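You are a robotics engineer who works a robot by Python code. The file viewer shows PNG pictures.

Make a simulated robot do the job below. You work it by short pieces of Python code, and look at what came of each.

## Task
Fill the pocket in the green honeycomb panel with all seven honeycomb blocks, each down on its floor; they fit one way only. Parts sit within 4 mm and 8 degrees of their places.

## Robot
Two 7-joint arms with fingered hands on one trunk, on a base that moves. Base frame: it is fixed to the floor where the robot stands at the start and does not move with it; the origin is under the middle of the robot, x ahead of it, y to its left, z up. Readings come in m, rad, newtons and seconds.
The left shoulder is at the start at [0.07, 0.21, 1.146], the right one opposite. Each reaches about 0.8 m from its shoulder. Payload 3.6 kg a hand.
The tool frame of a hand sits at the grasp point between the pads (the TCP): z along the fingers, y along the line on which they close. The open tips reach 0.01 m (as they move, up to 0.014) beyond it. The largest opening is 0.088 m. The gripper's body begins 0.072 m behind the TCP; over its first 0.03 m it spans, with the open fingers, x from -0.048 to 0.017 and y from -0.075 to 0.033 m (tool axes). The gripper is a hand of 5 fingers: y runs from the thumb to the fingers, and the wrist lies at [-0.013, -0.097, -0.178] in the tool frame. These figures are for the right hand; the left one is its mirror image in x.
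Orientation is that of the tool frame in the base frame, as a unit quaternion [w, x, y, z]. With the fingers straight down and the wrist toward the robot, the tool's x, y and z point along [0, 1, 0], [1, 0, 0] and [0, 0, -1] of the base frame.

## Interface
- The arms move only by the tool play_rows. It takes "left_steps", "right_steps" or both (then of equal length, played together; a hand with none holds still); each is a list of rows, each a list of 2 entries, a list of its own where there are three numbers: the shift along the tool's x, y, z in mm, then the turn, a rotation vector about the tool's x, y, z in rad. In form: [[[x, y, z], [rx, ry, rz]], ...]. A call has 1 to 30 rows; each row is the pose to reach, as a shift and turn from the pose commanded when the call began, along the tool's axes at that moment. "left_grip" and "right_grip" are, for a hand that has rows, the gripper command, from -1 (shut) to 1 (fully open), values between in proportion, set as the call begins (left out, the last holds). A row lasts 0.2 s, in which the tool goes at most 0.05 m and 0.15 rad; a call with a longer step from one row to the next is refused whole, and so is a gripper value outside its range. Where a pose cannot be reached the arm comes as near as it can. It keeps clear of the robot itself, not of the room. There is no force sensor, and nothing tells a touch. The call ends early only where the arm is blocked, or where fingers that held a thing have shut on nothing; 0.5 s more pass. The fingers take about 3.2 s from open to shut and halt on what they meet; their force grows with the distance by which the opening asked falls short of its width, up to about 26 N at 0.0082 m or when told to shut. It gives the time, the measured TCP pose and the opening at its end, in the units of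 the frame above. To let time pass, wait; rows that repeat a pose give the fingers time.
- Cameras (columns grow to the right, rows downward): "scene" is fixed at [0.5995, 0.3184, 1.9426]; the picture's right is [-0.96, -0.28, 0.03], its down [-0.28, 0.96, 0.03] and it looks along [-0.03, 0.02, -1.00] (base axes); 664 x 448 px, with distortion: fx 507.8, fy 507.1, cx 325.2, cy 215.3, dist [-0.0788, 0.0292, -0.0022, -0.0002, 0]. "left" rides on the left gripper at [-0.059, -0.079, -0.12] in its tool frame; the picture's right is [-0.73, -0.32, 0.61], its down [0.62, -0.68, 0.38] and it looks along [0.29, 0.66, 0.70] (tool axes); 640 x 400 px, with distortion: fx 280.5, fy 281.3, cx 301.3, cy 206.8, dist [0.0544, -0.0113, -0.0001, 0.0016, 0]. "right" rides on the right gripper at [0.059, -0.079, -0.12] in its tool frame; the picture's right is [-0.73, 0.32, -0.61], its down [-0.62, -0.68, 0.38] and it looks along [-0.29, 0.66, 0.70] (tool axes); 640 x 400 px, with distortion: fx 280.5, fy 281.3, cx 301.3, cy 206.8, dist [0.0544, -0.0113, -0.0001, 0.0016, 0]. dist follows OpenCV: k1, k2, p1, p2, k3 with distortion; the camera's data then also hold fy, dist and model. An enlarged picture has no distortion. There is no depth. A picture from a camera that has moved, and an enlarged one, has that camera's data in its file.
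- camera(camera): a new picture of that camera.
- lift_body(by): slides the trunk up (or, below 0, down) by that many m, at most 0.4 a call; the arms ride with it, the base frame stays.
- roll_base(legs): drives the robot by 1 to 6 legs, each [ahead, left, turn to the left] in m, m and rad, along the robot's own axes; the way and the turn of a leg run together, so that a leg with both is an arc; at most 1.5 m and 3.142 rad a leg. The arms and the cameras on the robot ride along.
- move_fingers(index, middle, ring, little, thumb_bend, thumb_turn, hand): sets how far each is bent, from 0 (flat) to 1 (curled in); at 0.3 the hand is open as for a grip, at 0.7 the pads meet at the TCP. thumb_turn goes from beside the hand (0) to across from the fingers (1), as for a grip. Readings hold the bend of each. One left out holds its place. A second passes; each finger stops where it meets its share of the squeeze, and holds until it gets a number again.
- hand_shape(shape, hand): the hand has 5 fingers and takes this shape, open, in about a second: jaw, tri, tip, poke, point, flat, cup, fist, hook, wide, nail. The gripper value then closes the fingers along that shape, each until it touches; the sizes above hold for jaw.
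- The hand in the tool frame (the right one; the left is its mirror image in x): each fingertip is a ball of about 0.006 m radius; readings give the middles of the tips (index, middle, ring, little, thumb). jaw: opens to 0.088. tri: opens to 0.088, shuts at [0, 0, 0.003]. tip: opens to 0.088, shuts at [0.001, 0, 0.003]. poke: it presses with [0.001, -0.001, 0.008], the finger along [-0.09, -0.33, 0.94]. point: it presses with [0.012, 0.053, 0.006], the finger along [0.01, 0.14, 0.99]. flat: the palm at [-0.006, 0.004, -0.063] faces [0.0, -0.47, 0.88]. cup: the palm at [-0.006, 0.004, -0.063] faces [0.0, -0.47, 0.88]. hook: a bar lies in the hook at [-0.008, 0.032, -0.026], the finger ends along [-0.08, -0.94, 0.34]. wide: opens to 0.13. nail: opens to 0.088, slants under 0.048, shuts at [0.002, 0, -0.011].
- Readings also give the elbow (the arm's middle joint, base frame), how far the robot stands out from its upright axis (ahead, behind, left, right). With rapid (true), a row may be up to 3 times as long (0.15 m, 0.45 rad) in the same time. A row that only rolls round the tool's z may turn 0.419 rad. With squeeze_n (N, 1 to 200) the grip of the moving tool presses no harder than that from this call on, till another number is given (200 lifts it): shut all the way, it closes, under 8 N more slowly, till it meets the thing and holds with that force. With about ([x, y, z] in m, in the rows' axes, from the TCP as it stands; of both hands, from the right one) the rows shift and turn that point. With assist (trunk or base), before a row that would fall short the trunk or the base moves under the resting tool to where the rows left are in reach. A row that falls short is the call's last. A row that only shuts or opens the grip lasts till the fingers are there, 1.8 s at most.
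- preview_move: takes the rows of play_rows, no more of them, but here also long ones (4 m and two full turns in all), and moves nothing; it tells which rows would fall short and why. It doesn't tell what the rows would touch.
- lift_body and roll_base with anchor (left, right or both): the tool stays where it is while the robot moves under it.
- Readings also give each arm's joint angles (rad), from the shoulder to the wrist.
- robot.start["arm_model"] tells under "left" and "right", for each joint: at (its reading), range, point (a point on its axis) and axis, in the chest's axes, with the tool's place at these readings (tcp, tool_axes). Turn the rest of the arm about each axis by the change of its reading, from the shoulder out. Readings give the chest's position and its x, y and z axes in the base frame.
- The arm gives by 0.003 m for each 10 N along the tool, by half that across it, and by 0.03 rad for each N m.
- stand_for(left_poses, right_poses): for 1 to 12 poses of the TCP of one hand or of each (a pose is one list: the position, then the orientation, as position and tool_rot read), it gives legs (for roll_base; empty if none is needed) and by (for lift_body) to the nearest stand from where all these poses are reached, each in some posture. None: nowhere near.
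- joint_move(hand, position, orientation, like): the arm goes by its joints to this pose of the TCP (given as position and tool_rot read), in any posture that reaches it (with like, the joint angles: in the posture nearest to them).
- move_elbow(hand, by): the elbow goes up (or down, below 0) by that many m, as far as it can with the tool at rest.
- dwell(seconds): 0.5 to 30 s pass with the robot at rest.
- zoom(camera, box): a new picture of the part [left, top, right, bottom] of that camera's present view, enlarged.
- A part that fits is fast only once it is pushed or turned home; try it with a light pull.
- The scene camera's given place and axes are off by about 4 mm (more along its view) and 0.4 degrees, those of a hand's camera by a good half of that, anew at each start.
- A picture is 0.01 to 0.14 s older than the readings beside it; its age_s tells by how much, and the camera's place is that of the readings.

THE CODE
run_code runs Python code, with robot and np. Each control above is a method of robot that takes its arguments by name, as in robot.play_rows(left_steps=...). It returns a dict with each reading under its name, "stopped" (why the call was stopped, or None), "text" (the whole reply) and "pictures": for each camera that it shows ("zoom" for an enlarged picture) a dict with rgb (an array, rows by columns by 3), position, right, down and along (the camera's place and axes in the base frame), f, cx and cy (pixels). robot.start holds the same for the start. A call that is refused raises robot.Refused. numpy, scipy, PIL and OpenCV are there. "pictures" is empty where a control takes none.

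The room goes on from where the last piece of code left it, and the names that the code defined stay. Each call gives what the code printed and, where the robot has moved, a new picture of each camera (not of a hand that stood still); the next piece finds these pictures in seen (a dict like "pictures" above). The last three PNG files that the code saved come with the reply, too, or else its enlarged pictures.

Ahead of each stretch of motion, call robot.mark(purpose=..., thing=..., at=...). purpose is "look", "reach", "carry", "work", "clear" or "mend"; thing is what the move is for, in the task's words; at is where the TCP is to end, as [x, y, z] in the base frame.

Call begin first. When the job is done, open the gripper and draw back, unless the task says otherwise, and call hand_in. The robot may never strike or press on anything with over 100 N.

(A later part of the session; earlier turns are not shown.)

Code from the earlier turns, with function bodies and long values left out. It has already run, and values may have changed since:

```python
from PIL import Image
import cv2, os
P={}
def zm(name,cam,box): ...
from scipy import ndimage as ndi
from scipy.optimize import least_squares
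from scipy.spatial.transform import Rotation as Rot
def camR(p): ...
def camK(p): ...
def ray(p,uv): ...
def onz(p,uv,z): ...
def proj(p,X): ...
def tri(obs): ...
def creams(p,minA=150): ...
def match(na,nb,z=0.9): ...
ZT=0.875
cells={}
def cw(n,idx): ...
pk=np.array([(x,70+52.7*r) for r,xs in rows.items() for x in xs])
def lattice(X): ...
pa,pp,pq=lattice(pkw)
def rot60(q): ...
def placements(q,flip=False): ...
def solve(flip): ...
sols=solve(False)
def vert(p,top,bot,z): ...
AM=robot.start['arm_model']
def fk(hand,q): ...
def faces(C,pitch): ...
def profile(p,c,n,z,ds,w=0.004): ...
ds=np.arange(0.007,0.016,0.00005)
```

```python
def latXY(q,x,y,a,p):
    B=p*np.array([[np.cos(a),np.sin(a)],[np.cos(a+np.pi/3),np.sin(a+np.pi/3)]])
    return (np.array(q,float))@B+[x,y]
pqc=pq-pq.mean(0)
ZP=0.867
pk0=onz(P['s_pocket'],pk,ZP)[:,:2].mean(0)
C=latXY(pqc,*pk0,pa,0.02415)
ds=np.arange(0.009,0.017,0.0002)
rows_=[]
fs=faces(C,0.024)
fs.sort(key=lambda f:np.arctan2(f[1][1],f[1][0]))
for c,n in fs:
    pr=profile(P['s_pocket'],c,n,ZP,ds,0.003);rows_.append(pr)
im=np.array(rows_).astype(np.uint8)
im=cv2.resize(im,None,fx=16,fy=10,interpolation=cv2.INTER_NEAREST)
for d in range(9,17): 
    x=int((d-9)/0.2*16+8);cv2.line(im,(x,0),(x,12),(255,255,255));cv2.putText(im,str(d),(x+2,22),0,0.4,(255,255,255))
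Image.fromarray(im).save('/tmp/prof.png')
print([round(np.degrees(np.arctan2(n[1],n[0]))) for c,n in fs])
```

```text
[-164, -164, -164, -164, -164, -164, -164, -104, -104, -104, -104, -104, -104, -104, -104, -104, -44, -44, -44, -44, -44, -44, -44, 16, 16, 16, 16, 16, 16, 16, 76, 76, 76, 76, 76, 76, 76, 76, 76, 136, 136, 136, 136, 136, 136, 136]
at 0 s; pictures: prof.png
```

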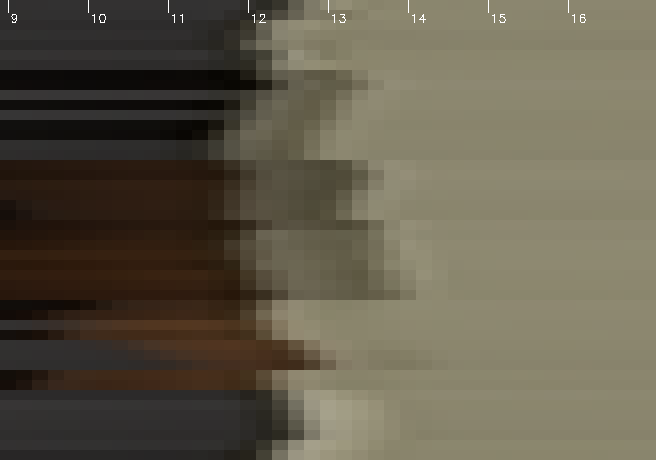

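```python
PITCH=0.0241
sol=sols[0]
def r2(a): return np.array([[np.cos(a),-np.sin(a)],[np.sin(a),np.cos(a)]])
def pocketXY(q): return latXY(np.array(q)-pq.mean(0),*pk0,pa,PITCH)
owner={}
for k,v in sol.items():
    for t in v[0][2]: owner[tuple(t)]=k
def outline(Cc,half,a):
    segs=[]
    for c in Cc:
        V=[c+half/np.cos(np.pi/6)*np.array([np.cos(a+np.pi/6+k*np.pi/3),np.sin(a+np.pi/6+k*np.pi/3)]) for k in range(6)]
        segs.append(np.array(V))
    return segs
def dist_block(pt,k):
    return min(-cv2.pointPolygonTest((V*1000).astype(np.float32),tuple(pt*1000),True) for V in outline(pocketXY(sol[k][0][2]),0.0115,pa))/1000
RB=0.006
def feats(Cc,a):
    F=[];dirs=[np.array([np.cos(a+k*np.pi/3),np.sin(a+k*np.pi/3)]) for k in range(6)]
    has=lambda p:np.linalg.norm(Cc-p,axis=1).min()<0.005
    for c in Cc:
        for k,n in enumerate(dirs):
            if not has(c+n*PITCH): F.append(('flat',c+n*(0.0115+RB),n))
            else:
                t=np.array([-n[1],n[0]])
                if not has(c+dirs[(k+1)%6]*PITCH):
                    F.append(('notch',c+n*PITCH/2+t*(PITCH/np.sqrt(3)/2+(RB-0.00055)/np.cos(np.pi/6)),t))
    return F
G={}
for k in sol:
    Cc=pocketXY(sol[k][0][2]);F=feats(Cc,pa);com=Cc.mean(0);G[k]=[]
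    for i in range(len(F)):
        for j in range(i):
            d=F[i][1]-F[j][1];L=np.linalg.norm(d);d=d/L
            if d@F[i][2]>0.98 and -d@F[j][2]>0.98:
                mid=(F[i][1]+F[j][1])/2;off=d[0]*(com-mid)[1]-d[1]*(com-mid)[0]
                need=set()
                for o in sol:
                    if o==k: continue
                    for pt in (F[i][1],F[j][1],F[i][1]+d*0.003,F[j][1]-d*0.003):
                        if dist_block(pt,o)<RB+0.0005: need.add(o)
                G[k].append(dict(kind=F[i][0]+'-'+F[j][0],mid=mid,d=d,gap=L-2*RB,off=off,need=need))
                print(k,len(G[k])-1,F[i][0],F[j][0],'gap %.1f'%((L-2*RB)*1000),'yaw %.0f'%np.degrees(np.arctan2(d[1],d[0])),'com off %.1f along %.1f'%(off*1000,(com-mid)@d*1000),need)
img=np.full((700,900,3),255,np.uint8)
col=dict(tri=(255,150,150),worm=(150,255,150),wave=(150,150,255),prop=(255,255,100),bar=(255,150,255),arch=(100,230,230),pistol=(200,200,200))
tp=lambda X:(((np.atleast_2d(X)-pk0)@r2(pa))*[4000,-4000]+[480,380]).astype(np.int32)
for k in sol:
    Cc=pocketXY(sol[k][0][2])
    for V,c,t in zip(outline(Cc,0.0118,pa),Cc,sol[k][0][2]):
        cv2.fillPoly(img,[tp(V)],col[k]);cv2.putText(img,k,tuple(tp(c)[0]-[20,15]),0,0.45,(0,0,0));cv2.putText(img,str(t),tuple(tp(c)[0]-[25,-25]),0,0.4,(0,0,0))
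Image.fromarray(img).save('/tmp/layout.png')
```

```text
tri 0 flat flat gap 23.0 yaw -164 com off -20.9 along 12.1 {'wave'}
tri 1 flat flat gap 23.0 yaw -104 com off -20.9 along -12.1 {'wave'}
tri 2 flat flat gap 23.0 yaw -164 com off 0.0 along 0.0 {'wave'}
tri 3 flat flat gap 23.0 yaw -104 com off 0.0 along 0.0 {'worm'}
tri 4 notch notch gap 14.5 yaw 46 com off 12.1 along -0.0 {'wave'}
tri 5 flat flat gap 71.2 yaw 136 com off 0.0 along -0.0 set()
tri 6 flat flat gap 23.0 yaw -164 com off 20.9 along -12.0 {'worm'}
tri 7 flat flat gap 23.0 yaw -104 com off 20.9 along 12.1 set()
tri 8 notch notch gap 14.5 yaw 46 com off -12.0 along -0.0 {'worm'}
worm 0 flat flat gap 23.0 yaw -104 com off 26.1 along -21.1 {'tri'}
worm 1 flat flat gap 23.0 yaw -44 com off 31.3 along 12.0 {'wave'}
worm 2 notch notch gap 14.5 yaw -74 com off 21.1 along -5.2 {'wave'}
worm 3 flat flat gap 23.0 yaw -104 com off 5.2 along -9.0 {'wave'}
worm 4 flat flat gap 23.0 yaw -44 com off 10.4 along 0.0 {'prop'}
worm 5 flat flat gap 71.2 yaw 16 com off 5.2 along 9.0 {'prop', 'tri'}
worm 6 notch notch gap 14.5 yaw -74 com off -3.0 along -5.2 {'prop'}
worm 7 flat flat gap 23.0 yaw -44 com off -10.4 along -12.1 {'prop'}
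worm 8 flat flat gap 47.1 yaw 76 com off 15.7 along -15.1 {'prop', 'bar'}
worm 9 flat flat gap 23.0 yaw -164 com off 15.7 along 27.1 {'bar'}
worm 10 notch notch gap 14.5 yaw -14 com off -15.1 along -15.7 {'prop'}
worm 11 flat flat gap 23.0 yaw -44 com off -31.3 along -0.0 {'prop'}
wave 0 flat flat gap 23.0 yaw -164 com off -20.9 along 24.1 {'pistol'}
wave 1 flat flat gap 23.0 yaw -104 com off -31.3 along -6.0 {'prop'}
wave 2 flat flat gap 47.1 yaw 136 com off 10.4 along 18.1 {'prop'}
wave 3 flat flat gap 23.0 yaw -104 com off -10.4 along 6.0 {'prop'}
wave 4 notch notch gap 14.5 yaw 46 com off 18.1 along -10.4 {'prop'}
wave 5 notch notch gap 14.5 yaw 106 com off -0.0 along 0.0 {'prop'}
wave 6 flat flat gap 47.1 yaw -164 com off 0.0 along 0.0 {'prop', 'tri'}
wave 7 flat flat gap 23.0 yaw -104 com off 10.4 along -6.0 {'prop'}
wave 8 flat flat gap 47.1 yaw 136 com off -10.4 along -18.1 {'worm'}
wave 9 flat flat gap 23.0 yaw -164 com off 20.9 along -24.1 {'prop', 'tri'}
wave 10 flat flat gap 23.0 yaw -104 com off 31.3 along 6.0 {'worm', 'tri'}
wave 11 notch notch gap 14.5 yaw 46 com off -18.1 along 10.4 {'prop', 'tri'}
prop 0 flat flat gap 23.0 yaw -164 com off -20.9 along 12.1 {'wave', 'arch'}
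prop 1 flat flat gap 23.0 yaw -104 com off -20.9 along -12.1 {'wave', 'arch'}
prop 2 flat flat gap 23.0 yaw -164 com off 20.9 along 12.0 {'bar', 'worm'}
prop 3 flat flat gap 23.0 yaw -44 com off -20.9 along 12.1 {'arch', 'worm'}
prop 4 notch notch gap 14.5 yaw 166 com off 12.0 along -0.0 {'arch', 'worm'}
prop 5 flat flat gap 47.1 yaw 136 com off 0.0 along 12.1 {'pistol', 'worm'}
prop 6 flat flat gap 47.1 yaw -104 com off 0.0 along 12.0 {'wave', 'bar'}
prop 7 notch notch gap 14.5 yaw 46 com off 12.1 along -0.0 {'wave', 'arch'}
prop 8 notch notch gap 14.5 yaw 106 com off -12.1 along 0.0 {'wave', 'worm'}
prop 9 flat flat gap 47.1 yaw -164 com off -0.0 along -12.1 {'wave', 'arch'}
prop 10 flat flat gap 23.0 yaw -104 com off 20.9 along -12.1 {'wave', 'worm'}
prop 11 flat flat gap 23.0 yaw -44 com off 20.9 along 12.1 {'wave', 'worm'}
bar 0 flat flat gap 23.0 yaw -164 com off -31.3 along 18.1 {'arch'}
bar 1 flat flat gap 23.0 yaw -104 com off -31.3 along -18.1 {'arch'}
bar 2 flat flat gap 23.0 yaw -164 com off -10.4 along 6.0 {'prop'}
bar 3 flat flat gap 23.0 yaw -104 com off -10.4 along -6.0 {'arch'}
bar 4 notch notch gap 14.5 yaw 46 com off 24.1 along 0.0 {'arch'}
bar 5 flat flat gap 23.0 yaw -164 com off 10.4 along -6.0 {'worm'}
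bar 6 flat flat gap 23.0 yaw -104 com off 10.4 along 6.0 {'prop'}
bar 7 notch notch gap 14.5 yaw 46 com off 0.0 along -0.0 {'prop'}
bar 8 flat flat gap 95.3 yaw 136 com off 0.0 along 0.0 {'arch'}
bar 9 flat flat gap 23.0 yaw -164 com off 31.3 along -18.1 set()
bar 10 flat flat gap 23.0 yaw -104 com off 31.3 along 18.1 {'worm'}
bar 11 notch notch gap 14.5 yaw 46 com off -24.1 along -0.0 {'worm'}
arch 0 flat flat gap 23.0 yaw -44 com off -5.2 along -15.1 {'bar', 'pistol'}
arch 1 flat flat gap 47.1 yaw 76 com off 15.7 along -9.0 {'pistol'}
arch 2 flat flat gap 23.0 yaw -164 com off 10.4 along 24.1 {'bar'}
arch 3 notch notch gap 14.5 yaw -14 com off -9.0 along -15.7 {'bar'}
arch 4 flat flat gap 23.0 yaw -44 com off -26.1 along -3.0 set()
arch 5 notch notch gap 14.5 yaw 106 com off -0.0 along 10.4 {'bar', 'pistol'}
arch 6 flat flat gap 47.1 yaw -164 com off -10.4 along -0.0 {'prop'}
arch 7 flat flat gap 23.0 yaw -104 com off 5.2 along -15.1 {'bar', 'pistol'}
arch 8 flat flat gap 47.1 yaw 136 com off -15.7 along -9.0 {'prop', 'pistol'}
arch 9 flat flat gap 71.2 yaw -164 com off 10.4 along -0.0 {'prop'}
arch 10 flat flat gap 23.0 yaw -164 com off 10.4 along -24.1 {'prop', 'bar'}
arch 11 flat flat gap 23.0 yaw -104 com off 26.1 along -3.0 {'prop', 'bar'}
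arch 12 notch notch gap 14.5 yaw 46 com off -9.0 along 15.7 {'prop', 'bar'}
pistol 0 flat flat gap 23.0 yaw -104 com off 20.9 along -6.0 {'arch'}
pistol 1 flat flat gap 23.0 yaw -164 com off -15.7 along -9.0 set()
pistol 2 flat flat gap 47.1 yaw -44 com off 15.7 along 3.0 {'prop'}
pistol 3 flat flat gap 47.1 yaw 76 com off 0.0 along 6.0 {'arch'}
pistol 4 flat flat gap 23.0 yaw -44 com off -5.2 along 3.0 {'arch'}
pistol 5 flat flat gap 71.2 yaw 16 com off -5.2 along -3.0 {'wave'}
pistol 6 notch notch gap 14.5 yaw -74 com off -15.1 along 5.2 {'arch'}
pistol 7 flat flat gap 23.0 yaw -104 com off -20.9 along 18.1 set()
pistol 8 flat flat gap 23.0 yaw -44 com off -26.1 along -9.0 {'arch'}
at 0 s; pictures: layout.png
```

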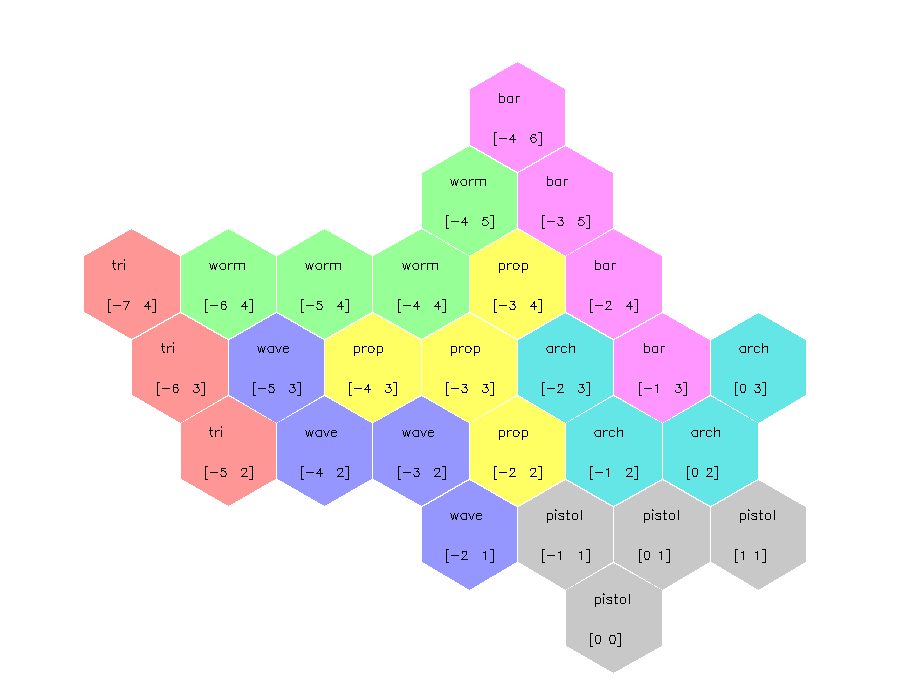

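```python
def Ryaw(psi):
    y=np.array([np.cos(psi),np.sin(psi),0]);z=np.array([0,0,-1.]);return np.c_[np.cross(y,z),y,z]
def R2q(R):
    q=Rot.from_matrix(R).as_quat();return [q[3],q[0],q[1],q[2]]
def q2R(q): return Rot.from_quat([q[1],q[2],q[3],q[0]]).as_matrix()
def wrap(a): return (a+np.pi)%(2*np.pi)-np.pi
def rigid2(A,B):
    a=A-A.mean(0);b=B-B.mean(0);th=np.arctan2((a[:,0]*b[:,1]-a[:,1]*b[:,0]).sum(),(a*b).sum());return th,B.mean(0)-r2(th)@A.mean(0)
def options(k,gi):
    g=G[k][gi];out=[]
    for si,(f,kk,t) in enumerate(sol[k]):
        th,tr=rigid2(pocketXY(t),cells[k])
        for s in (1,-1):
            psi=np.arctan2(s*g['d'][1],s*g['d'][0])
            out.append(dict(k=k,gi=gi,si=si,place=g['mid'],ppsi=psi,pick=r2(th)@g['mid']+tr,kpsi=wrap(psi+th),turn=-th))
    return out
want=dict(tri=(4,46),wave=(5,106),worm=(3,76),bar=(7,46),pistol=(6,106),arch=(3,-14))
poses=[]
for k,(gi,y) in want.items():
    o=[o for o in options(k,gi) if abs(np.degrees(o['ppsi'])-y)<5 and abs(o['turn'])<1.2][0]
    poses+= [list(o['pick'])+[0.876]+R2q(Ryaw(o['kpsi'])),list(o['place'])+[0.88]+R2q(Ryaw(o['ppsi']))]
poses=[[float(x) for x in p] for p in poses]
for sel in (poses,poses[:2],poses[2:4],poses[:8],poses[1:2],poses[3:4]):
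    for h in ('left','right'):
        try: print(h,len(sel),robot.stand_for(**{h+'_poses':sel})['text'])
        except Exception as e: print(e)
```

```text
left 12 legs: [[0.675, -0.15, 0.0], [0.0, 0.0, 0.524]]
by: 0.0
right 12 legs: None
by: None
left 2 legs: [[0.225, -0.15, 0.0], [0.0, 0.0, -0.262]]
by: 0.0
right 2 legs: [[0.075, 0.225, 0.0], [0.0, 0.0, 1.047]]
by: 0.0
left 2 legs: [[0.75, 0.0, 0.0], [0.0, 0.0, 1.047]]
by: 0.0
right 2 legs: None
by: None
left 8 legs: [[0.75, 0.0, 0.0], [0.0, 0.0, 1.047]]
by: 0.1
right 8 legs: None
by: None
left 1 legs: [[0.225, -0.15, 0.0], [0.0, 0.0, -0.262]]
by: 0.0
right 1 legs: [[0.075, 0.225, 0.0], [0.0, 0.0, 1.047]]
by: -0.1
left 1 legs: [[0.45, -0.225, 0.0]]
by: 0.0
right 1 legs: [[0.75, 0.0, 0.0], [0.0, 0.0, 0.524]]
by: 0.0
at 0 s; pictures: scene
```

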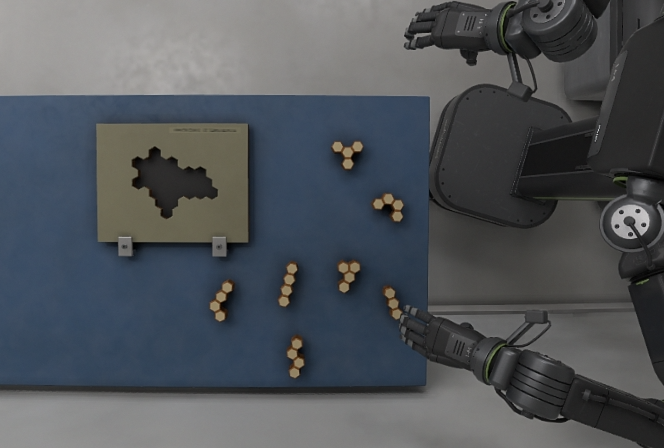

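```python
def Rx(a): return Rot.from_rotvec(np.multiply.outer(a,[1.,0,0])).as_matrix()
def Ry(a): return Rot.from_rotvec(np.multiply.outer(a,[0,1.,0])).as_matrix()
def Rz(a): return Rot.from_rotvec(np.multiply.outer(a,[0,0,1.])).as_matrix()
RNG=np.array(AM['left']['range'])
R0=np.array([[0,0.7986,-0.6018],[1,0,0],[0,-0.6018,-0.7986]])
L1,L2,EO=0.3068,0.2913,0.029
SW=np.radians(np.arange(0,360,4.))
def ik_all(hand,p,R,sw=SW):
    # p,R in chest frame; mirrored for right
    if hand=='right':
        M=np.diag([1,-1,1.]);p=M@p-[0,0.0036,0];R=M@R@np.diag([-1,1,1.])
    Sh=np.array([0.0681,0.2085,0.0006]);W=p+R@np.array([0.0125,-0.097,-0.178]);d=W-Sh;D=np.linalg.norm(d)
    a=np.hypot(L1,EO);b=np.hypot(L2,EO);c=(D*D-a*a-b*b)/(2*a*b)
    if abs(c)>1: return None
    q4=np.arccos(c)+np.arctan2(EO,L1)+np.arctan2(EO,L2)
    e0=np.array([EO,0,-L1]);w0=e0+Ry(-q4)@np.array([-EO,0,-L2]);n0=w0/D;y0=np.array([0,1.,0]);F0=np.c_[n0,y0,np.cross(n0,y0)]
    n=d/D;h=np.cross([0,0,1.],n);h/=np.linalg.norm(h);k=np.cross(n,h)
    y=np.cos(sw)[:,None]*h+np.sin(sw)[:,None]*k
    F=np.stack([np.tile(n,(len(sw),1)),y,np.cross(n,y)],2);Rs=F@F0.T
    Rw=(Rs@Ry(-q4)).transpose(0,2,1)@R@R0.T
    es=Rot.from_matrix(Rs).as_euler('YXZ');ew=Rot.from_matrix(Rw).as_euler('ZYZ')
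    outs=[]
    for s in (es,np.c_[es[:,0]+np.pi,np.pi-es[:,1],es[:,2]+np.pi]):
        for w in (ew,np.c_[ew[:,0]+np.pi,-ew[:,1],ew[:,2]+np.pi]):
            outs.append(wrap(np.c_[-s[:,0],s[:,1],s[:,2],np.full(len(sw),q4),w[:,0],-w[:,1],w[:,2]]))
    Q=np.array(outs);mar=np.minimum(Q-RNG[:,0],RNG[:,1]-Q).min(2)
    return Q,mar,Sh+Rs@e0,D
def tochest(st,p,R):
    Rb=Rz(st[2]);return Rb.T@(np.array(p)-[st[0],st[1],st[3]]),Rb.T@R
r=ik_all('left',*tochest([0.0014,0.0019,0,1.1457],robot.start['left_position'],q2R(robot.start['left_tool_rot'])))
dq=np.abs(r[0]-robot.start['left_joint angles']).max(2);i=np.unravel_index(dq.argmin(),dq.shape);print(i,r[0][i],np.degrees(SW[i[1]]),r[2][i[1]])
TA=np.radians(16.0);T0=np.array([0.4154,0.0343])
def uv2xy(u,v): return T0+r2(TA)@[u,v]
def xy2uv(p): return (np.array(p)[...,:2]-T0)@r2(TA)
SW2=np.radians(np.arange(-20,150,8.))
def score(st,xy,psi,z,hand='left'):
    r=ik_all(hand,*tochest(st,[*xy,z],Ryaw(psi)),SW2)
    if r is None: return -1
    return min(r[1].max(),(0.6-r[3])*8)
import time,warnings;warnings.filterwarnings('ignore')
cand=dict(tri=[4,8],wave=[5],worm=[6,3],bar=[7],pistol=[6,4],arch=[3],prop=[4,7,8])
OPT={k:[o for gi in v for o in options(k,gi) if abs(o['turn'])<1.7] for k,v in cand.items()}
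OPT['tri']=OPT['tri'][:2]
t0=time.time();res=[]
for u in (0.2,0.3,0.4,0.5):
  for v in (-0.28,-0.2):
    for hd in (16,46,76,106):
      for zc in (1.146,1.25):
        st=[*uv2xy(u,v),np.radians(hd),zc];sc={}
        for k,os_ in OPT.items():
            sc[k]=max((round(min(score(st,o['pick'],o['kpsi'],0.876),score(st,o['place'],o['ppsi'],0.9)),2),o['gi'],round(np.degrees(o['ppsi']))) for o in os_)
        res.append((min(s[0] for s in sc.values()),u,v,hd,zc,sc))
res.sort(key=lambda r:-r[0]);print(time.time()-t0)
for r in res[:20]: print(r[:5],{k:(float(s[0]),s[1],s[2]) for k,s in r[5].items()})
```

```text
(np.int64(2), np.int64(25)) [ 0.7989  2.1973 -0.5146  2.0401  2.0495 -1.0512  0.1245] 100.0 [-0.0349  0.4654  0.1361]
1.947904109954834
(np.float64(0.11), 0.3, -0.2, 76, 1.146) {'tri': (0.25, 4, 46), 'wave': (0.23, 5, 106), 'worm': (0.19, 3, 76), 'bar': (0.5, 7, 46), 'pistol': (0.49, 4, -44), 'arch': (0.38, 3, -14), 'prop': (0.11, 4, -14)}
(np.float64(0.1), 0.2, -0.2, 46, 1.25) {'tri': (0.31, 4, 46), 'wave': (0.1, 5, 106), 'worm': (0.21, 6, -74), 'bar': (0.5, 7, 46), 'pistol': (0.61, 4, -44), 'arch': (0.51, 3, -14), 'prop': (0.16, 4, -14)}
(np.float64(0.09), 0.2, -0.2, 76, 1.146) {'tri': (0.51, 4, 46), 'wave': (0.09, 5, 106), 'worm': (0.13, 3, 76), 'bar': (0.47, 7, 46), 'pistol': (0.15, 4, -44), 'arch': (0.3, 3, -14), 'prop': (0.18, 4, -14)}
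(np.float64(0.09), 0.3, -0.2, 76, 1.25) {'tri': (0.4, 4, 46), 'wave': (0.09, 5, 106), 'worm': (0.22, 3, 76), 'bar': (0.54, 7, 46), 'pistol': (0.51, 4, -44), 'arch': (0.24, 3, -14), 'prop': (0.28, 7, 46)}
(np.float64(0.08), 0.4, -0.2, 76, 1.146) {'tri': (0.08, 4, -134), 'wave': (0.18, 5, 106), 'worm': (0.21, 6, -74), 'bar': (0.34, 7, 46), 'pistol': (0.56, 4, -44), 'arch': (0.25, 3, -14), 'prop': (0.18, 8, -74)}
(np.float64(0.07), 0.2, -0.28, 46, 1.146) {'tri': (0.31, 4, 46), 'wave': (0.07, 5, 106), 'worm': (0.14, 3, 76), 'bar': (0.49, 7, 46), 'pistol': (0.43, 4, -44), 'arch': (0.35, 3, -14), 'prop': (0.2, 4, -14)}
(np.float64(0.07), 0.4, -0.2, 76, 1.25) {'tri': (0.16, 4, 46), 'wave': (0.07, 5, 106), 'worm': (0.18, 3, 76), 'bar': (0.49, 7, 46), 'pistol': (0.54, 4, -44), 'arch': (0.38, 3, -14), 'prop': (0.33, 7, 46)}
(np.float64(0.06), 0.3, -0.28, 46, 1.146) {'tri': (0.06, 4, 46), 'wave': (0.07, 5, 106), 'worm': (0.18, 3, 76), 'bar': (0.42, 7, 46), 'pistol': (0.47, 4, -44), 'arch': (0.19, 3, -14), 'prop': (0.22, 7, 46)}
(np.float64(0.02), 0.3, -0.2, 46, 1.25) {'tri': (0.14, 4, -134), 'wave': (0.02, 5, 106), 'worm': (0.36, 6, -74), 'bar': (0.37, 7, 46), 'pistol': (0.58, 4, -44), 'arch': (0.43, 3, -14), 'prop': (0.23, 8, -74)}
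(np.float64(0.0), 0.2, -0.28, 16, 1.146) {'tri': (0.07, 4, -134), 'wave': (0.02, 5, 106), 'worm': (0.19, 6, 106), 'bar': (0.4, 7, 46), 'pistol': (0.21, 4, -44), 'arch': (0.0, 3, -14), 'prop': (0.1, 4, -14)}
(np.float64(0.0), 0.3, -0.2, 46, 1.146) {'tri': (0.1, 4, -134), 'wave': (0.0, 5, 106), 'worm': (0.23, 6, -74), 'bar': (0.21, 7, 46), 'pistol': (0.39, 4, -44), 'arch': (0.22, 3, -14), 'prop': (0.02, 8, -74)}
(np.float64(-0.02), 0.3, -0.2, 16, 1.25) {'tri': (0.16, 4, -134), 'wave': (-0.02, 5, 106), 'worm': (0.32, 6, -74), 'bar': (0.23, 7, -134), 'pistol': (0.08, 6, -74), 'arch': (0.03, 3, 166), 'prop': (0.02, 8, -74)}
(np.float64(-0.03), 0.2, -0.2, 16, 1.25) {'tri': (0.19, 4, -134), 'wave': (0.07, 5, 106), 'worm': (0.45, 6, -74), 'bar': (0.31, 7, 46), 'pistol': (0.19, 6, -74), 'arch': (-0.03, 3, 166), 'prop': (0.12, 4, -14)}
(np.float64(-0.06), 0.2, -0.2, 46, 1.146) {'tri': (0.15, 4, 46), 'wave': (0.1, 5, 106), 'worm': (0.23, 6, -74), 'bar': (0.41, 7, 46), 'pistol': (0.49, 4, -44), 'arch': (0.33, 3, -14), 'prop': (-0.06, 4, -14)}
(np.float64(-0.12), 0.5, -0.2, 76, 1.146) {'tri': (0.07, 4, -134), 'wave': (-0.12, 5, 106), 'worm': (0.16, 6, -74), 'bar': (0.1, 7, 46), 'pistol': (0.32, 4, -44), 'arch': (0.13, 3, 166), 'prop': (0.24, 4, -14)}
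(np.float64(-0.13), 0.4, -0.2, 46, 1.25) {'tri': (0.08, 4, -134), 'wave': (-0.13, 5, 106), 'worm': (0.31, 6, -74), 'bar': (0.13, 7, 46), 'pistol': (0.32, 4, -44), 'arch': (0.25, 3, -14), 'prop': (0.18, 4, -14)}
(np.float64(-0.15), 0.2, -0.2, 16, 1.146) {'tri': (0.16, 4, -134), 'wave': (0.09, 5, 106), 'worm': (0.43, 6, -74), 'bar': (0.19, 7, 46), 'pistol': (0.17, 6, -74), 'arch': (-0.15, 3, 166), 'prop': (-0.11, 7, -134)}
(np.float64(-0.18), 0.5, -0.2, 46, 1.25) {'tri': (0.16, 4, -134), 'wave': (-0.18, 5, 106), 'worm': (0.36, 6, -74), 'bar': (0.08, 7, -134), 'pistol': (0.11, 4, -44), 'arch': (0.06, 3, -14), 'prop': (0.14, 4, -14)}
(np.float64(-0.2), 0.4, -0.2, 46, 1.146) {'tri': (0.18, 4, -134), 'wave': (-0.2, 5, 106), 'worm': (0.4, 6, -74), 'bar': (0.06, 7, -134), 'pistol': (0.27, 4, -44), 'arch': (0.14, 3, -14), 'prop': (-0.04, 7, -134)}
(np.float64(-0.24), 0.3, -0.2, 16, 1.146) {'tri': (0.15, 4, -134), 'wave': (-0.24, 5, 106), 'worm': (0.37, 6, -74), 'bar': (0.18, 7, -134), 'pistol': (0.09, 4, 136), 'arch': (-0.1, 3, 166), 'prop': (-0.21, 8, 106)}
at 0 s; pictures: none, as the robot has not moved
```

```python
zm('s_topright','scene',[480,0,664,124])
xs=np.arange(-0.8,2.0,0.004);ys=np.arange(1.0,-1.6,-0.004)
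XX,YY=np.meshgrid(xs,ys);pts=np.c_[XX.ravel(),YY.ravel(),np.zeros(XX.size)]
def warp(p,pts,shape):
    uv=proj(p,pts);c=(pts-p['position'])@camR(p);bad=(c[:,2]<0.01)|(np.hypot(c[:,0],c[:,1])>1.6*c[:,2]);uv[bad]=-10
    return cv2.remap(p['rgb'],uv[:,0].reshape(shape).astype(np.float32),uv[:,1].reshape(shape).astype(np.float32),cv2.INTER_LINEAR)
for n in ('start_right','start_scene'):
    w=warp(P[n],pts,XX.shape)
    f=lambda q:(int((q[0]+0.8)/0.004),int((1.0-q[1])/0.004))
    for q in [(0,0),(0.25,-0.38),uv2xy(0.3,-0.2)]: cv2.circle(w,f(q),int(0.31/0.004),(255,0,0))
    cv2.polylines(w,[np.array([f(uv2xy(*q)) for q in [(1.2,0),(0,0),(0,0.64),(1.2,0.64)]])],False,(0,255,0))
    Image.fromarray(w).save(f'/tmp/floor_{n}.png')
```

```text
at 0 s; pictures: s_topright.png, floor_start_right.png, floor_start_scene.png
```

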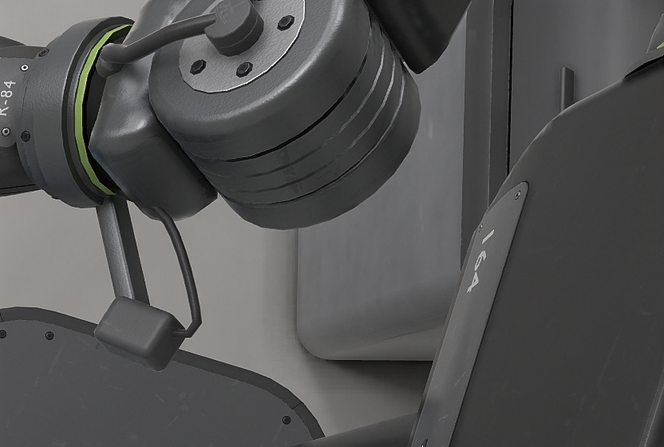

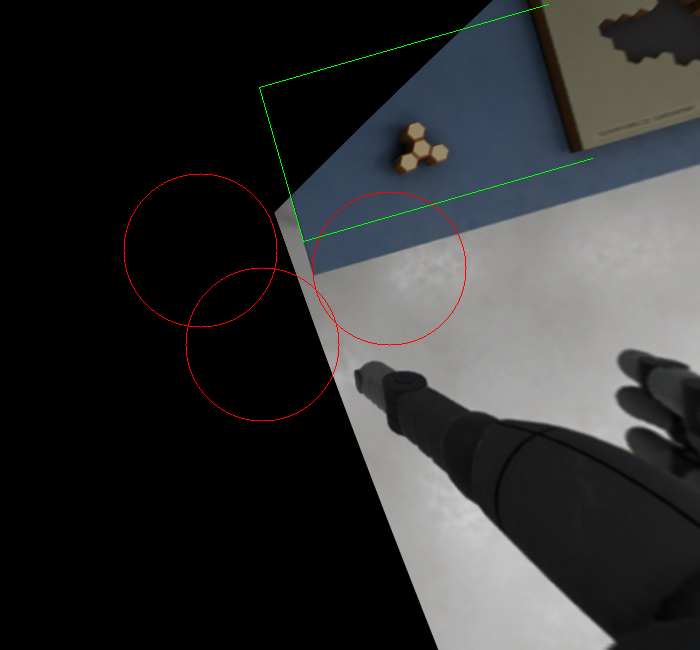

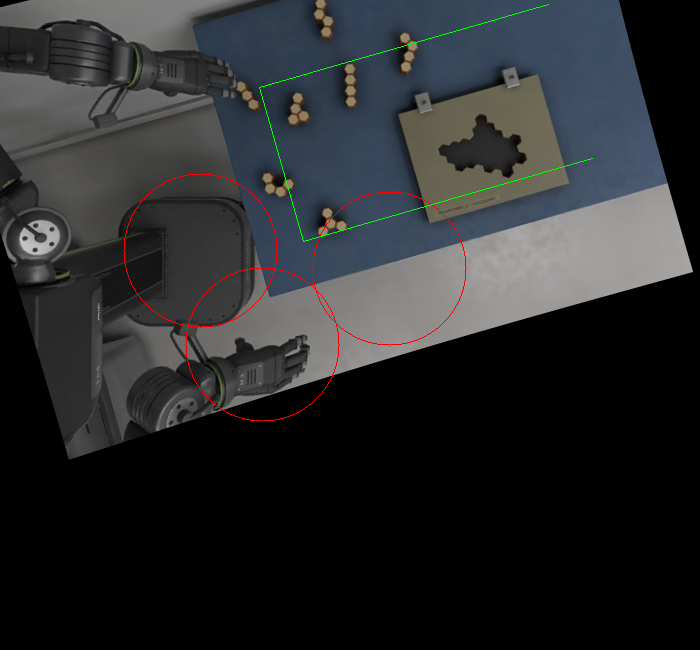

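```python
print('feet',xy2uv(onz(P['l_under'],[(570,149),(340,393)],0.01)))
SW2=np.radians(np.arange(20,140,5.))
def score(st,xy,psi,z,hand='left',full=False):
    r=ik_all(hand,*tochest(st,[*xy,z],Ryaw(psi)),SW2)
    if r is None: return -1
    i=r[1][2].argmax()
    if full: return r[0][2][i].round(2),round(np.degrees(SW2[i])),round(r[3],3),np.degrees(SW2[r[1][2]>0.03])[[0,-1]] if r[1][2].max()>0.03 else None
    return min(r[1][2][i],(0.6-r[3])*8)
cand=dict(tri=[4,8],wave=[5,3,4],worm=[6,3],bar=[7],pistol=[6,4],arch=[3],prop=[4,7,8])
OPT={k:[o for gi in v for o in options(k,gi) if abs(o['turn'])<2.3] for k,v in cand.items()}
OPT['tri']=OPT['tri'][:2]
OPT['wave3']=[o for o in OPT['wave'] if o['gi']==3];OPT['wave']=[o for o in OPT['wave'] if o['gi']==5]
OPT['worm3']=[o for o in OPT['worm'] if o['gi']==3];OPT['worm']=[o for o in OPT['worm'] if o['gi']==6]
OPT['pistol4']=[o for o in OPT['pistol'] if o['gi']==4];OPT['pistol']=[o for o in OPT['pistol'] if o['gi']==6]
t0=time.time();res=[]
for u in (0.25,0.3,0.35,0.4):
  for v in (-0.26,-0.22,-0.18):
    for hd in (56,66,76,86,96):
      for zc in (1.1,1.146,1.2,1.25):
        st=[*uv2xy(u,v),np.radians(hd),zc];sc={}
        for k,os_ in OPT.items():
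            sc[k]=max((round(min(score(st,o['pick'],o['kpsi'],0.876),score(st,o['place'],o['ppsi'],0.9)),2),o['gi'],round(np.degrees(o['ppsi'])),round(np.degrees(o['kpsi']))) for o in os_)
        res.append((float(min(s[0] for k,s in sc.items() if k in cand)),u,v,hd,zc,sc))
res.sort(key=lambda r:-r[0]);print(time.time()-t0)
for r in res[:16]+[r for r in res if r[2]<-0.25][:4]: print(r[:5],' '.join(f"{k}:{s[0]:.2f}/{s[1]}/{s[3]}>{s[2]}" for k,s in r[5].items()))
```

```text
feet [[0.0221 0.0692]
 [0.0248 0.5993]]
9.839428663253784
(0.02, 0.4, -0.22, 56, 1.146) tri:0.02/4/-145>-134 wave:0.27/5/52>-74 worm:0.05/6/-17>-74 bar:0.12/7/2>46 pistol:0.07/6/-12>-74 arch:0.05/3/-47>-14 prop:0.11/8/-43>-74 wave3:-0.26/3/-158>-104 worm3:-0.09/3/-47>-104 pistol4:0.21/4/18>-44
(0.0, 0.4, -0.18, 56, 1.146) tri:0.04/4/-145>-134 wave:0.25/5/52>-74 worm:0.20/6/-17>-74 bar:0.02/7/2>46 pistol:0.04/6/-12>-74 arch:0.09/3/-47>-14 prop:0.00/8/-43>-74 wave3:-0.02/3/22>-104 worm3:0.10/3/-47>-104 pistol4:0.16/4/18>-44
(-0.02, 0.35, -0.26, 56, 1.1) tri:-0.02/4/35>46 wave:0.06/5/52>-74 worm:0.00/6/163>106 bar:0.31/7/2>46 pistol:0.01/6/-12>-74 arch:0.01/3/-47>-14 prop:0.15/8/-43>-74 wave3:-1.00/3/22>76 worm3:0.10/3/133>76 pistol4:0.17/4/18>-44
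(-0.03, 0.4, -0.22, 56, 1.1) tri:-0.03/4/-145>-134 wave:0.30/5/52>-74 worm:0.18/6/-17>-74 bar:0.09/7/2>46 pistol:0.02/6/-12>-74 arch:-0.03/3/-47>-14 prop:-0.00/8/-43>-74 wave3:-0.16/3/22>76 worm3:-0.08/3/-47>-104 pistol4:0.27/4/18>-44
(-0.04, 0.35, -0.18, 56, 1.1) tri:-0.04/4/-145>-134 wave:0.19/5/52>-74 worm:0.22/6/-17>-74 bar:0.13/7/2>46 pistol:0.01/6/-12>-74 arch:0.11/3/-47>-14 prop:-0.03/8/-43>-74 wave3:0.05/3/22>-104 worm3:0.05/3/-47>-104 pistol4:0.12/4/18>-44
(-0.04, 0.35, -0.18, 56, 1.146) tri:0.01/4/-145>-134 wave:0.13/5/52>-74 worm:0.07/6/-17>-74 bar:0.16/7/2>46 pistol:-0.04/6/-12>-74 arch:0.10/3/-47>-14 prop:0.02/8/-43>-74 wave3:0.00/3/22>-104 worm3:-0.00/3/-47>-104 pistol4:0.06/4/18>-44
(-0.05, 0.35, -0.22, 56, 1.146) tri:-0.01/4/-145>-134 wave:0.15/5/52>-74 worm:0.01/6/163>106 bar:0.20/7/2>46 pistol:-0.05/6/-12>-74 arch:0.14/3/-47>-14 prop:0.11/8/-43>-74 wave3:-0.20/3/22>76 worm3:0.03/3/133>76 pistol4:0.09/4/18>-44
(-0.05, 0.4, -0.18, 56, 1.2) tri:0.02/4/-145>-134 wave:0.12/5/52>-74 worm:-0.01/6/-17>-74 bar:0.09/7/2>46 pistol:-0.05/6/-12>-74 arch:0.11/3/-47>-14 prop:0.10/8/-43>-74 wave3:-0.12/3/22>76 worm3:-0.10/3/133>76 pistol4:0.08/4/18>-44
(-0.06, 0.35, -0.22, 56, 1.1) tri:-0.06/4/-145>-134 wave:0.22/5/52>-74 worm:0.08/6/-17>-74 bar:0.22/7/2>46 pistol:0.00/6/-12>-74 arch:0.06/3/-47>-14 prop:0.07/8/-43>-74 wave3:-0.01/3/22>76 worm3:-0.00/3/133>76 pistol4:0.15/4/18>-44
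(-0.07, 0.4, -0.22, 66, 1.1) tri:-0.07/4/-145>-134 wave:0.10/5/52>-74 worm:-0.01/6/163>106 bar:0.22/7/2>46 pistol:-0.06/6/-12>-74 arch:0.01/3/-47>-14 prop:0.10/8/-43>-74 wave3:-0.30/3/22>76 worm3:-0.00/3/133>76 pistol4:0.07/4/18>-44
(-0.08, 0.4, -0.26, 56, 1.1) tri:-0.06/4/-145>-134 wave:0.03/5/52>-74 worm:0.05/6/163>106 bar:0.21/7/2>46 pistol:-0.07/6/168>106 arch:-0.08/3/-47>-14 prop:0.10/8/-43>-74 wave3:-1.00/3/22>76 worm3:-0.02/3/133>76 pistol4:0.22/4/18>-44
(-0.08, 0.4, -0.18, 66, 1.1) tri:-0.05/4/-145>-134 wave:0.12/5/52>-74 worm:0.08/6/-17>-74 bar:0.12/7/2>46 pistol:-0.08/6/-12>-74 arch:0.06/3/-47>-14 prop:0.06/8/-43>-74 wave3:-0.07/3/22>-104 worm3:0.01/3/-47>-104 pistol4:0.08/4/18>-44
(-0.09, 0.3, -0.22, 56, 1.1) tri:-0.01/4/35>46 wave:0.10/5/52>-74 worm:-0.01/6/-17>-74 bar:0.17/7/2>46 pistol:-0.09/6/-12>-74 arch:0.09/3/-47>-14 prop:0.02/8/-43>-74 wave3:-0.02/3/22>76 worm3:0.15/3/133>76 pistol4:0.03/4/18>-44
(-0.11, 0.3, -0.26, 56, 1.1) tri:0.09/4/35>46 wave:0.01/5/52>-74 worm:-0.05/6/163>106 bar:0.19/7/2>46 pistol:-0.11/6/-12>-74 arch:0.09/3/-47>-14 prop:0.15/7/-43>46 wave3:-1.00/3/22>76 worm3:0.15/3/133>76 pistol4:0.05/4/18>-44
(-0.11, 0.4, -0.18, 56, 1.1) tri:-0.01/4/-145>-134 wave:0.33/5/52>-74 worm:0.29/6/-17>-74 bar:-0.02/7/2>46 pistol:0.10/6/-12>-74 arch:0.02/3/-47>-14 prop:-0.11/8/-43>-74 wave3:0.16/3/22>-104 worm3:0.06/3/-47>-104 pistol4:0.25/4/18>-44
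(-0.11, 0.4, -0.18, 66, 1.146) tri:-0.05/4/-145>-134 wave:0.06/5/52>-74 worm:-0.03/6/-17>-74 bar:0.12/7/2>46 pistol:-0.11/6/-12>-74 arch:0.06/3/-47>-14 prop:0.03/8/-43>-74 wave3:-0.10/3/22>76 worm3:-0.06/3/133>76 pistol4:0.01/4/18>-44
(-0.02, 0.35, -0.26, 56, 1.1) tri:-0.02/4/35>46 wave:0.06/5/52>-74 worm:0.00/6/163>106 bar:0.31/7/2>46 pistol:0.01/6/-12>-74 arch:0.01/3/-47>-14 prop:0.15/8/-43>-74 wave3:-1.00/3/22>76 worm3:0.10/3/133>76 pistol4:0.17/4/18>-44
(-0.08, 0.4, -0.26, 56, 1.1) tri:-0.06/4/-145>-134 wave:0.03/5/52>-74 worm:0.05/6/163>106 bar:0.21/7/2>46 pistol:-0.07/6/168>106 arch:-0.08/3/-47>-14 prop:0.10/8/-43>-74 wave3:-1.00/3/22>76 worm3:-0.02/3/133>76 pistol4:0.22/4/18>-44
(-0.11, 0.3, -0.26, 56, 1.1) tri:0.09/4/35>46 wave:0.01/5/52>-74 worm:-0.05/6/163>106 bar:0.19/7/2>46 pistol:-0.11/6/-12>-74 arch:0.09/3/-47>-14 prop:0.15/7/-43>46 wave3:-1.00/3/22>76 worm3:0.15/3/133>76 pistol4:0.05/4/18>-44
(-0.2, 0.3, -0.26, 56, 1.146) tri:0.12/4/35>46 wave:-0.20/5/52>106 worm:-0.16/6/163>106 bar:0.12/7/2>46 pistol:-0.16/6/-12>-74 arch:0.04/3/-47>-14 prop:0.14/7/-43>46 wave3:-1.00/3/22>76 worm3:0.02/3/133>76 pistol4:-0.00/4/18>-44
at 0 s; pictures: none, as the robot has not moved
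```

```python
SW2=np.radians(np.arange(5,140,5.))
def score(st,xy,psi,z,hand='left',full=False):
    r=ik_all(hand,*tochest(st,[*xy,z],Ryaw(psi)),SW2)
    if r is None: return -1
    m=r[1][0].copy();m[r[2][:,2]+st[3]<0.97]=-1
    i=m.argmax()
    if full: return r[0][0][i].round(2),round(np.degrees(SW2[i])),round(r[3],3),np.degrees(SW2[m>0.03])[[0,-1]] if m.max()>0.03 else None
    return min(m[i],(0.6-r[3])*8)
t0=time.time();res=[]
for u in (0.2,0.25,0.3,0.35,0.4):
  for v in (-0.26,-0.22,-0.18):
    for hd in (46,56,66,76,86):
      for zc in (1.146,1.2,1.25,1.3):
        st=[*uv2xy(u,v),np.radians(hd),zc];sc={}
        for k,os_ in OPT.items():
            sc[k]=max((round(min(score(st,o['pick'],o['kpsi'],0.876),score(st,o['place'],o['ppsi'],0.9)),2),o['gi'],round(np.degrees(o['ppsi'])),round(np.degrees(o['kpsi']))) for o in os_)
        res.append((float(min(s[0] for k,s in sc.items() if k in ('tri','wave','worm','bar','pistol4','arch','prop'))),u,v,hd,zc,sc))
res.sort(key=lambda r:-r[0]);print(time.time()-t0)
for r in res[:16]+[r for r in res if r[2]<-0.25][:4]: print(r[:5],' '.join(f"{k}:{s[0]:.2f}/{s[1]}/{s[3]}>{s[2]}" for k,s in r[5].items()))
```

```text
12.43366813659668
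(0.11, 0.3, -0.18, 66, 1.3) tri:0.36/4/35>46 wave:0.27/5/52>-74 worm:0.12/6/163>106 bar:0.50/7/2>46 pistol:0.35/6/-12>-74 arch:0.11/3/-47>-14 prop:0.28/4/-103>-14 wave3:-1.00/3/22>76 worm3:0.18/3/133>76 pistol4:0.66/4/18>-44
(0.1, 0.35, -0.18, 76, 1.3) tri:0.35/4/35>46 wave:0.10/5/52>106 worm:0.12/6/163>106 bar:0.54/7/2>46 pistol:0.32/6/-12>-74 arch:0.31/3/-47>-14 prop:0.32/8/-43>-74 wave3:-1.00/3/22>76 worm3:0.19/3/133>76 pistol4:0.61/4/18>-44
(0.09, 0.25, -0.22, 56, 1.3) tri:0.43/4/35>46 wave:0.10/5/52>106 worm:0.10/6/163>106 bar:0.57/7/2>46 pistol:0.24/6/-12>-74 arch:0.09/3/-47>-14 prop:0.31/4/-103>-14 wave3:-1.00/3/22>76 worm3:0.23/3/133>76 pistol4:0.53/4/18>-44
(0.09, 0.25, -0.18, 66, 1.25) tri:0.37/4/35>46 wave:0.35/5/52>-74 worm:0.09/6/-17>-74 bar:0.51/7/2>46 pistol:0.21/6/-12>-74 arch:0.09/3/-47>-14 prop:0.21/4/-103>-14 wave3:0.10/3/22>76 worm3:0.20/3/133>76 pistol4:0.61/4/18>-44
(0.08, 0.4, -0.18, 76, 1.3) tri:0.25/4/35>46 wave:0.09/5/52>-74 worm:0.08/6/-17>-74 bar:0.52/7/2>46 pistol:0.25/6/-12>-74 arch:0.16/3/-47>-14 prop:0.19/4/-103>-14 wave3:-1.00/3/22>76 worm3:0.15/3/133>76 pistol4:0.55/4/18>-44
(0.07, 0.25, -0.18, 56, 1.3) tri:0.32/4/35>46 wave:0.38/5/52>-74 worm:0.16/6/-17>-74 bar:0.50/7/2>46 pistol:0.35/6/-12>-74 arch:0.07/3/-47>-14 prop:0.27/4/-103>-14 wave3:0.10/3/22>76 worm3:0.17/3/133>76 pistol4:0.44/4/18>-44
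(0.06, 0.2, -0.18, 56, 1.25) tri:0.34/4/35>46 wave:0.37/5/52>-74 worm:0.15/6/-17>-74 bar:0.49/7/2>46 pistol:0.17/6/-12>-74 arch:0.06/3/-47>-14 prop:0.20/4/-103>-14 wave3:0.20/3/22>76 worm3:0.20/3/133>76 pistol4:0.45/4/18>-44
(0.05, 0.3, -0.18, 76, 1.25) tri:0.36/4/35>46 wave:0.24/5/52>-74 worm:0.05/6/163>106 bar:0.54/7/2>46 pistol:0.21/6/-12>-74 arch:0.24/3/-47>-14 prop:0.22/8/-43>-74 wave3:-1.00/3/22>76 worm3:0.21/3/133>76 pistol4:0.54/4/18>-44
(0.04, 0.2, -0.18, 46, 1.3) tri:0.31/4/35>46 wave:0.46/5/52>-74 worm:0.19/6/-17>-74 bar:0.49/7/2>46 pistol:0.32/6/-12>-74 arch:0.04/3/-47>-14 prop:0.26/4/-103>-14 wave3:0.16/3/22>76 worm3:0.16/3/133>76 pistol4:0.39/4/18>-44
(0.04, 0.2, -0.18, 56, 1.3) tri:0.36/4/35>46 wave:0.34/5/52>-74 worm:0.04/6/163>106 bar:0.55/7/2>46 pistol:0.08/6/168>106 arch:0.18/3/-47>-14 prop:0.33/4/-103>-14 wave3:0.07/3/22>76 worm3:0.22/3/133>76 pistol4:0.48/4/18>-44
(0.04, 0.25, -0.18, 66, 1.3) tri:0.39/4/35>46 wave:0.23/5/52>-74 worm:0.04/6/163>106 bar:0.53/7/2>46 pistol:0.10/6/168>106 arch:0.38/3/-47>-14 prop:0.31/4/-103>-14 wave3:-1.00/3/22>76 worm3:0.23/3/133>76 pistol4:0.52/4/18>-44
(0.04, 0.35, -0.18, 76, 1.25) tri:0.23/4/35>46 wave:0.26/5/52>-74 worm:0.13/6/-17>-74 bar:0.51/7/2>46 pistol:0.31/6/-12>-74 arch:0.04/3/-47>-14 prop:0.14/8/17>106 wave3:-1.00/3/22>76 worm3:0.19/3/133>76 pistol4:0.60/4/18>-44
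(0.04, 0.35, -0.18, 86, 1.25) tri:0.35/4/35>46 wave:0.04/5/52>106 worm:0.08/6/163>106 bar:0.52/7/2>46 pistol:0.17/6/-12>-74 arch:0.18/3/-47>-14 prop:0.31/7/-43>46 wave3:-1.00/3/22>76 worm3:0.24/3/133>76 pistol4:0.47/4/18>-44
(0.04, 0.4, -0.18, 86, 1.25) tri:0.24/4/35>46 wave:0.04/5/52>106 worm:0.13/6/163>106 bar:0.49/7/2>46 pistol:0.21/6/-12>-74 arch:0.13/3/-47>-14 prop:0.20/4/17>-14 wave3:-1.00/3/22>76 worm3:0.24/3/133>76 pistol4:0.53/4/18>-44
(0.03, 0.2, -0.22, 46, 1.3) tri:0.40/4/35>46 wave:0.17/5/52>-74 worm:0.09/6/163>106 bar:0.57/7/2>46 pistol:0.19/6/-12>-74 arch:0.03/3/-47>-14 prop:0.35/4/-103>-14 wave3:-1.00/3/22>76 worm3:0.24/3/133>76 pistol4:0.43/4/18>-44
(0.03, 0.3, -0.22, 66, 1.25) tri:0.31/4/35>46 wave:0.13/5/52>-74 worm:0.09/6/163>106 bar:0.54/7/2>46 pistol:0.25/6/-12>-74 arch:0.03/3/-47>-14 prop:0.17/4/17>-14 wave3:-1.00/3/22>76 worm3:0.23/3/133>76 pistol4:0.59/4/18>-44
(-0.03, 0.3, -0.26, 46, 1.25) tri:0.18/4/35>46 wave:0.03/5/52>-74 worm:0.06/6/163>106 bar:0.45/7/2>46 pistol:0.12/6/-12>-74 arch:-0.03/3/133>166 prop:0.08/4/17>-14 wave3:-1.00/3/22>76 worm3:0.19/3/133>76 pistol4:0.23/4/18>-44
(-0.06, 0.2, -0.26, 46, 1.25) tri:0.36/4/35>46 wave:0.03/5/52>106 worm:0.02/6/163>106 bar:0.54/7/2>46 pistol:0.13/6/-12>-74 arch:-0.06/3/-47>-14 prop:0.16/4/17>-14 wave3:-1.00/3/22>76 worm3:0.24/3/133>76 pistol4:0.36/4/18>-44
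(-0.07, 0.35, -0.26, 56, 1.2) tri:0.09/4/35>46 wave:0.05/5/52>106 worm:0.08/6/-17>-74 bar:0.38/7/2>46 pistol:0.04/6/-12>-74 arch:-0.07/3/133>166 prop:0.04/8/17>106 wave3:-1.00/3/22>76 worm3:0.17/3/133>76 pistol4:0.19/4/18>-44
(-0.09, 0.3, -0.26, 46, 1.2) tri:0.08/4/35>46 wave:0.14/5/52>-74 worm:0.15/6/-17>-74 bar:0.30/7/2>46 pistol:-0.02/6/-12>-74 arch:-0.09/3/133>166 prop:0.02/4/17>-14 wave3:-1.00/3/22>76 worm3:0.14/3/133>76 pistol4:0.15/4/18>-44
at 0 s; pictures: none, as the robot has not moved
```

```python
def leg(a,b):
    th=b[2]-a[2];d=r2(a[2]).T@(np.array(b[:2])-a[:2])
    if abs(th)>1e-4: d=np.linalg.solve(np.array([[np.sin(th),-(1-np.cos(th))],[1-np.cos(th),np.sin(th)]])/th,d)
    return [float(d[0]),float(d[1]),float(th)]
S0={k:v for k,v in robot.start.items() if k!='pictures'}
for p in P.values(): p['state']=S0
a=robot.start['robot x, y, heading'];p1=[0.2,-0.22,a[2]];p2=[0.62,-0.24,np.radians(22)]
robot.mark(purpose='reach',thing='honeycomb blocks and green panel',at=[0.78,0.31,1.155])
last=robot.roll_base(legs=[leg(a,p1),leg(p1,p2)])
print(last['text'])
```

```text
time: 4.9
left_position: [0.7766, 0.3092, 1.153]
left_tool_rot: [0.001, 0.558, 0.83, -0.001]
left_finger_gap: 0.0878
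left_shape: jaw
left_bend: [0.3, 0.3, 0.3, 0.3, 0.3, 0.97]
left_fingertips: [[-0.0052, 0.0485, 0.0022], [0.01, 0.0505, 0.003], [0.0225, 0.0506, 0.0], [0.0364, 0.0478, -0.016], [0.0, -0.0496, 0.0014]]
left_joint angles: [0.799, 2.211, -0.517, 2.049, 2.059, -1.045, 0.122]
left_elbow: [0.4101, 0.1782, 1.2848]
right_position: [1.0374, -0.014, 1.1818]
right_tool_rot: [0.0, 0.558, 0.83, -0.001]
right_finger_gap: 0.0877
right_shape: jaw
right_bend: [0.3, 0.3, 0.3, 0.3, 0.3, 0.97]
right_fingertips: [[0.0058, 0.0495, 0.002], [-0.0087, 0.0495, 0.003], [-0.0227, 0.0495, 0.0001], [-0.0355, 0.0483, -0.0156], [-0.0006, -0.0501, 0.0009]]
right_joint angles: [2.34, 0.209, -1.747, 1.665, 1.679, -1.412, 1.438]
right_elbow: [0.986, -0.3538, 1.3551]
trunk travel left (down, up): [-0.682, 0.258]
robot x, y, heading: [0.623, -0.2384, 0.394]
stands out: [0.536, 0.267, 0.54, 0.302]
chest position: [0.622, -0.2358, 1.1461]
chest axes: [[0.926, 0.3776, -0.0024], [-0.3776, 0.926, -0.0016], [0.0016, 0.0023, 1.0]]
at 5 s; pictures: scene, right, left
```

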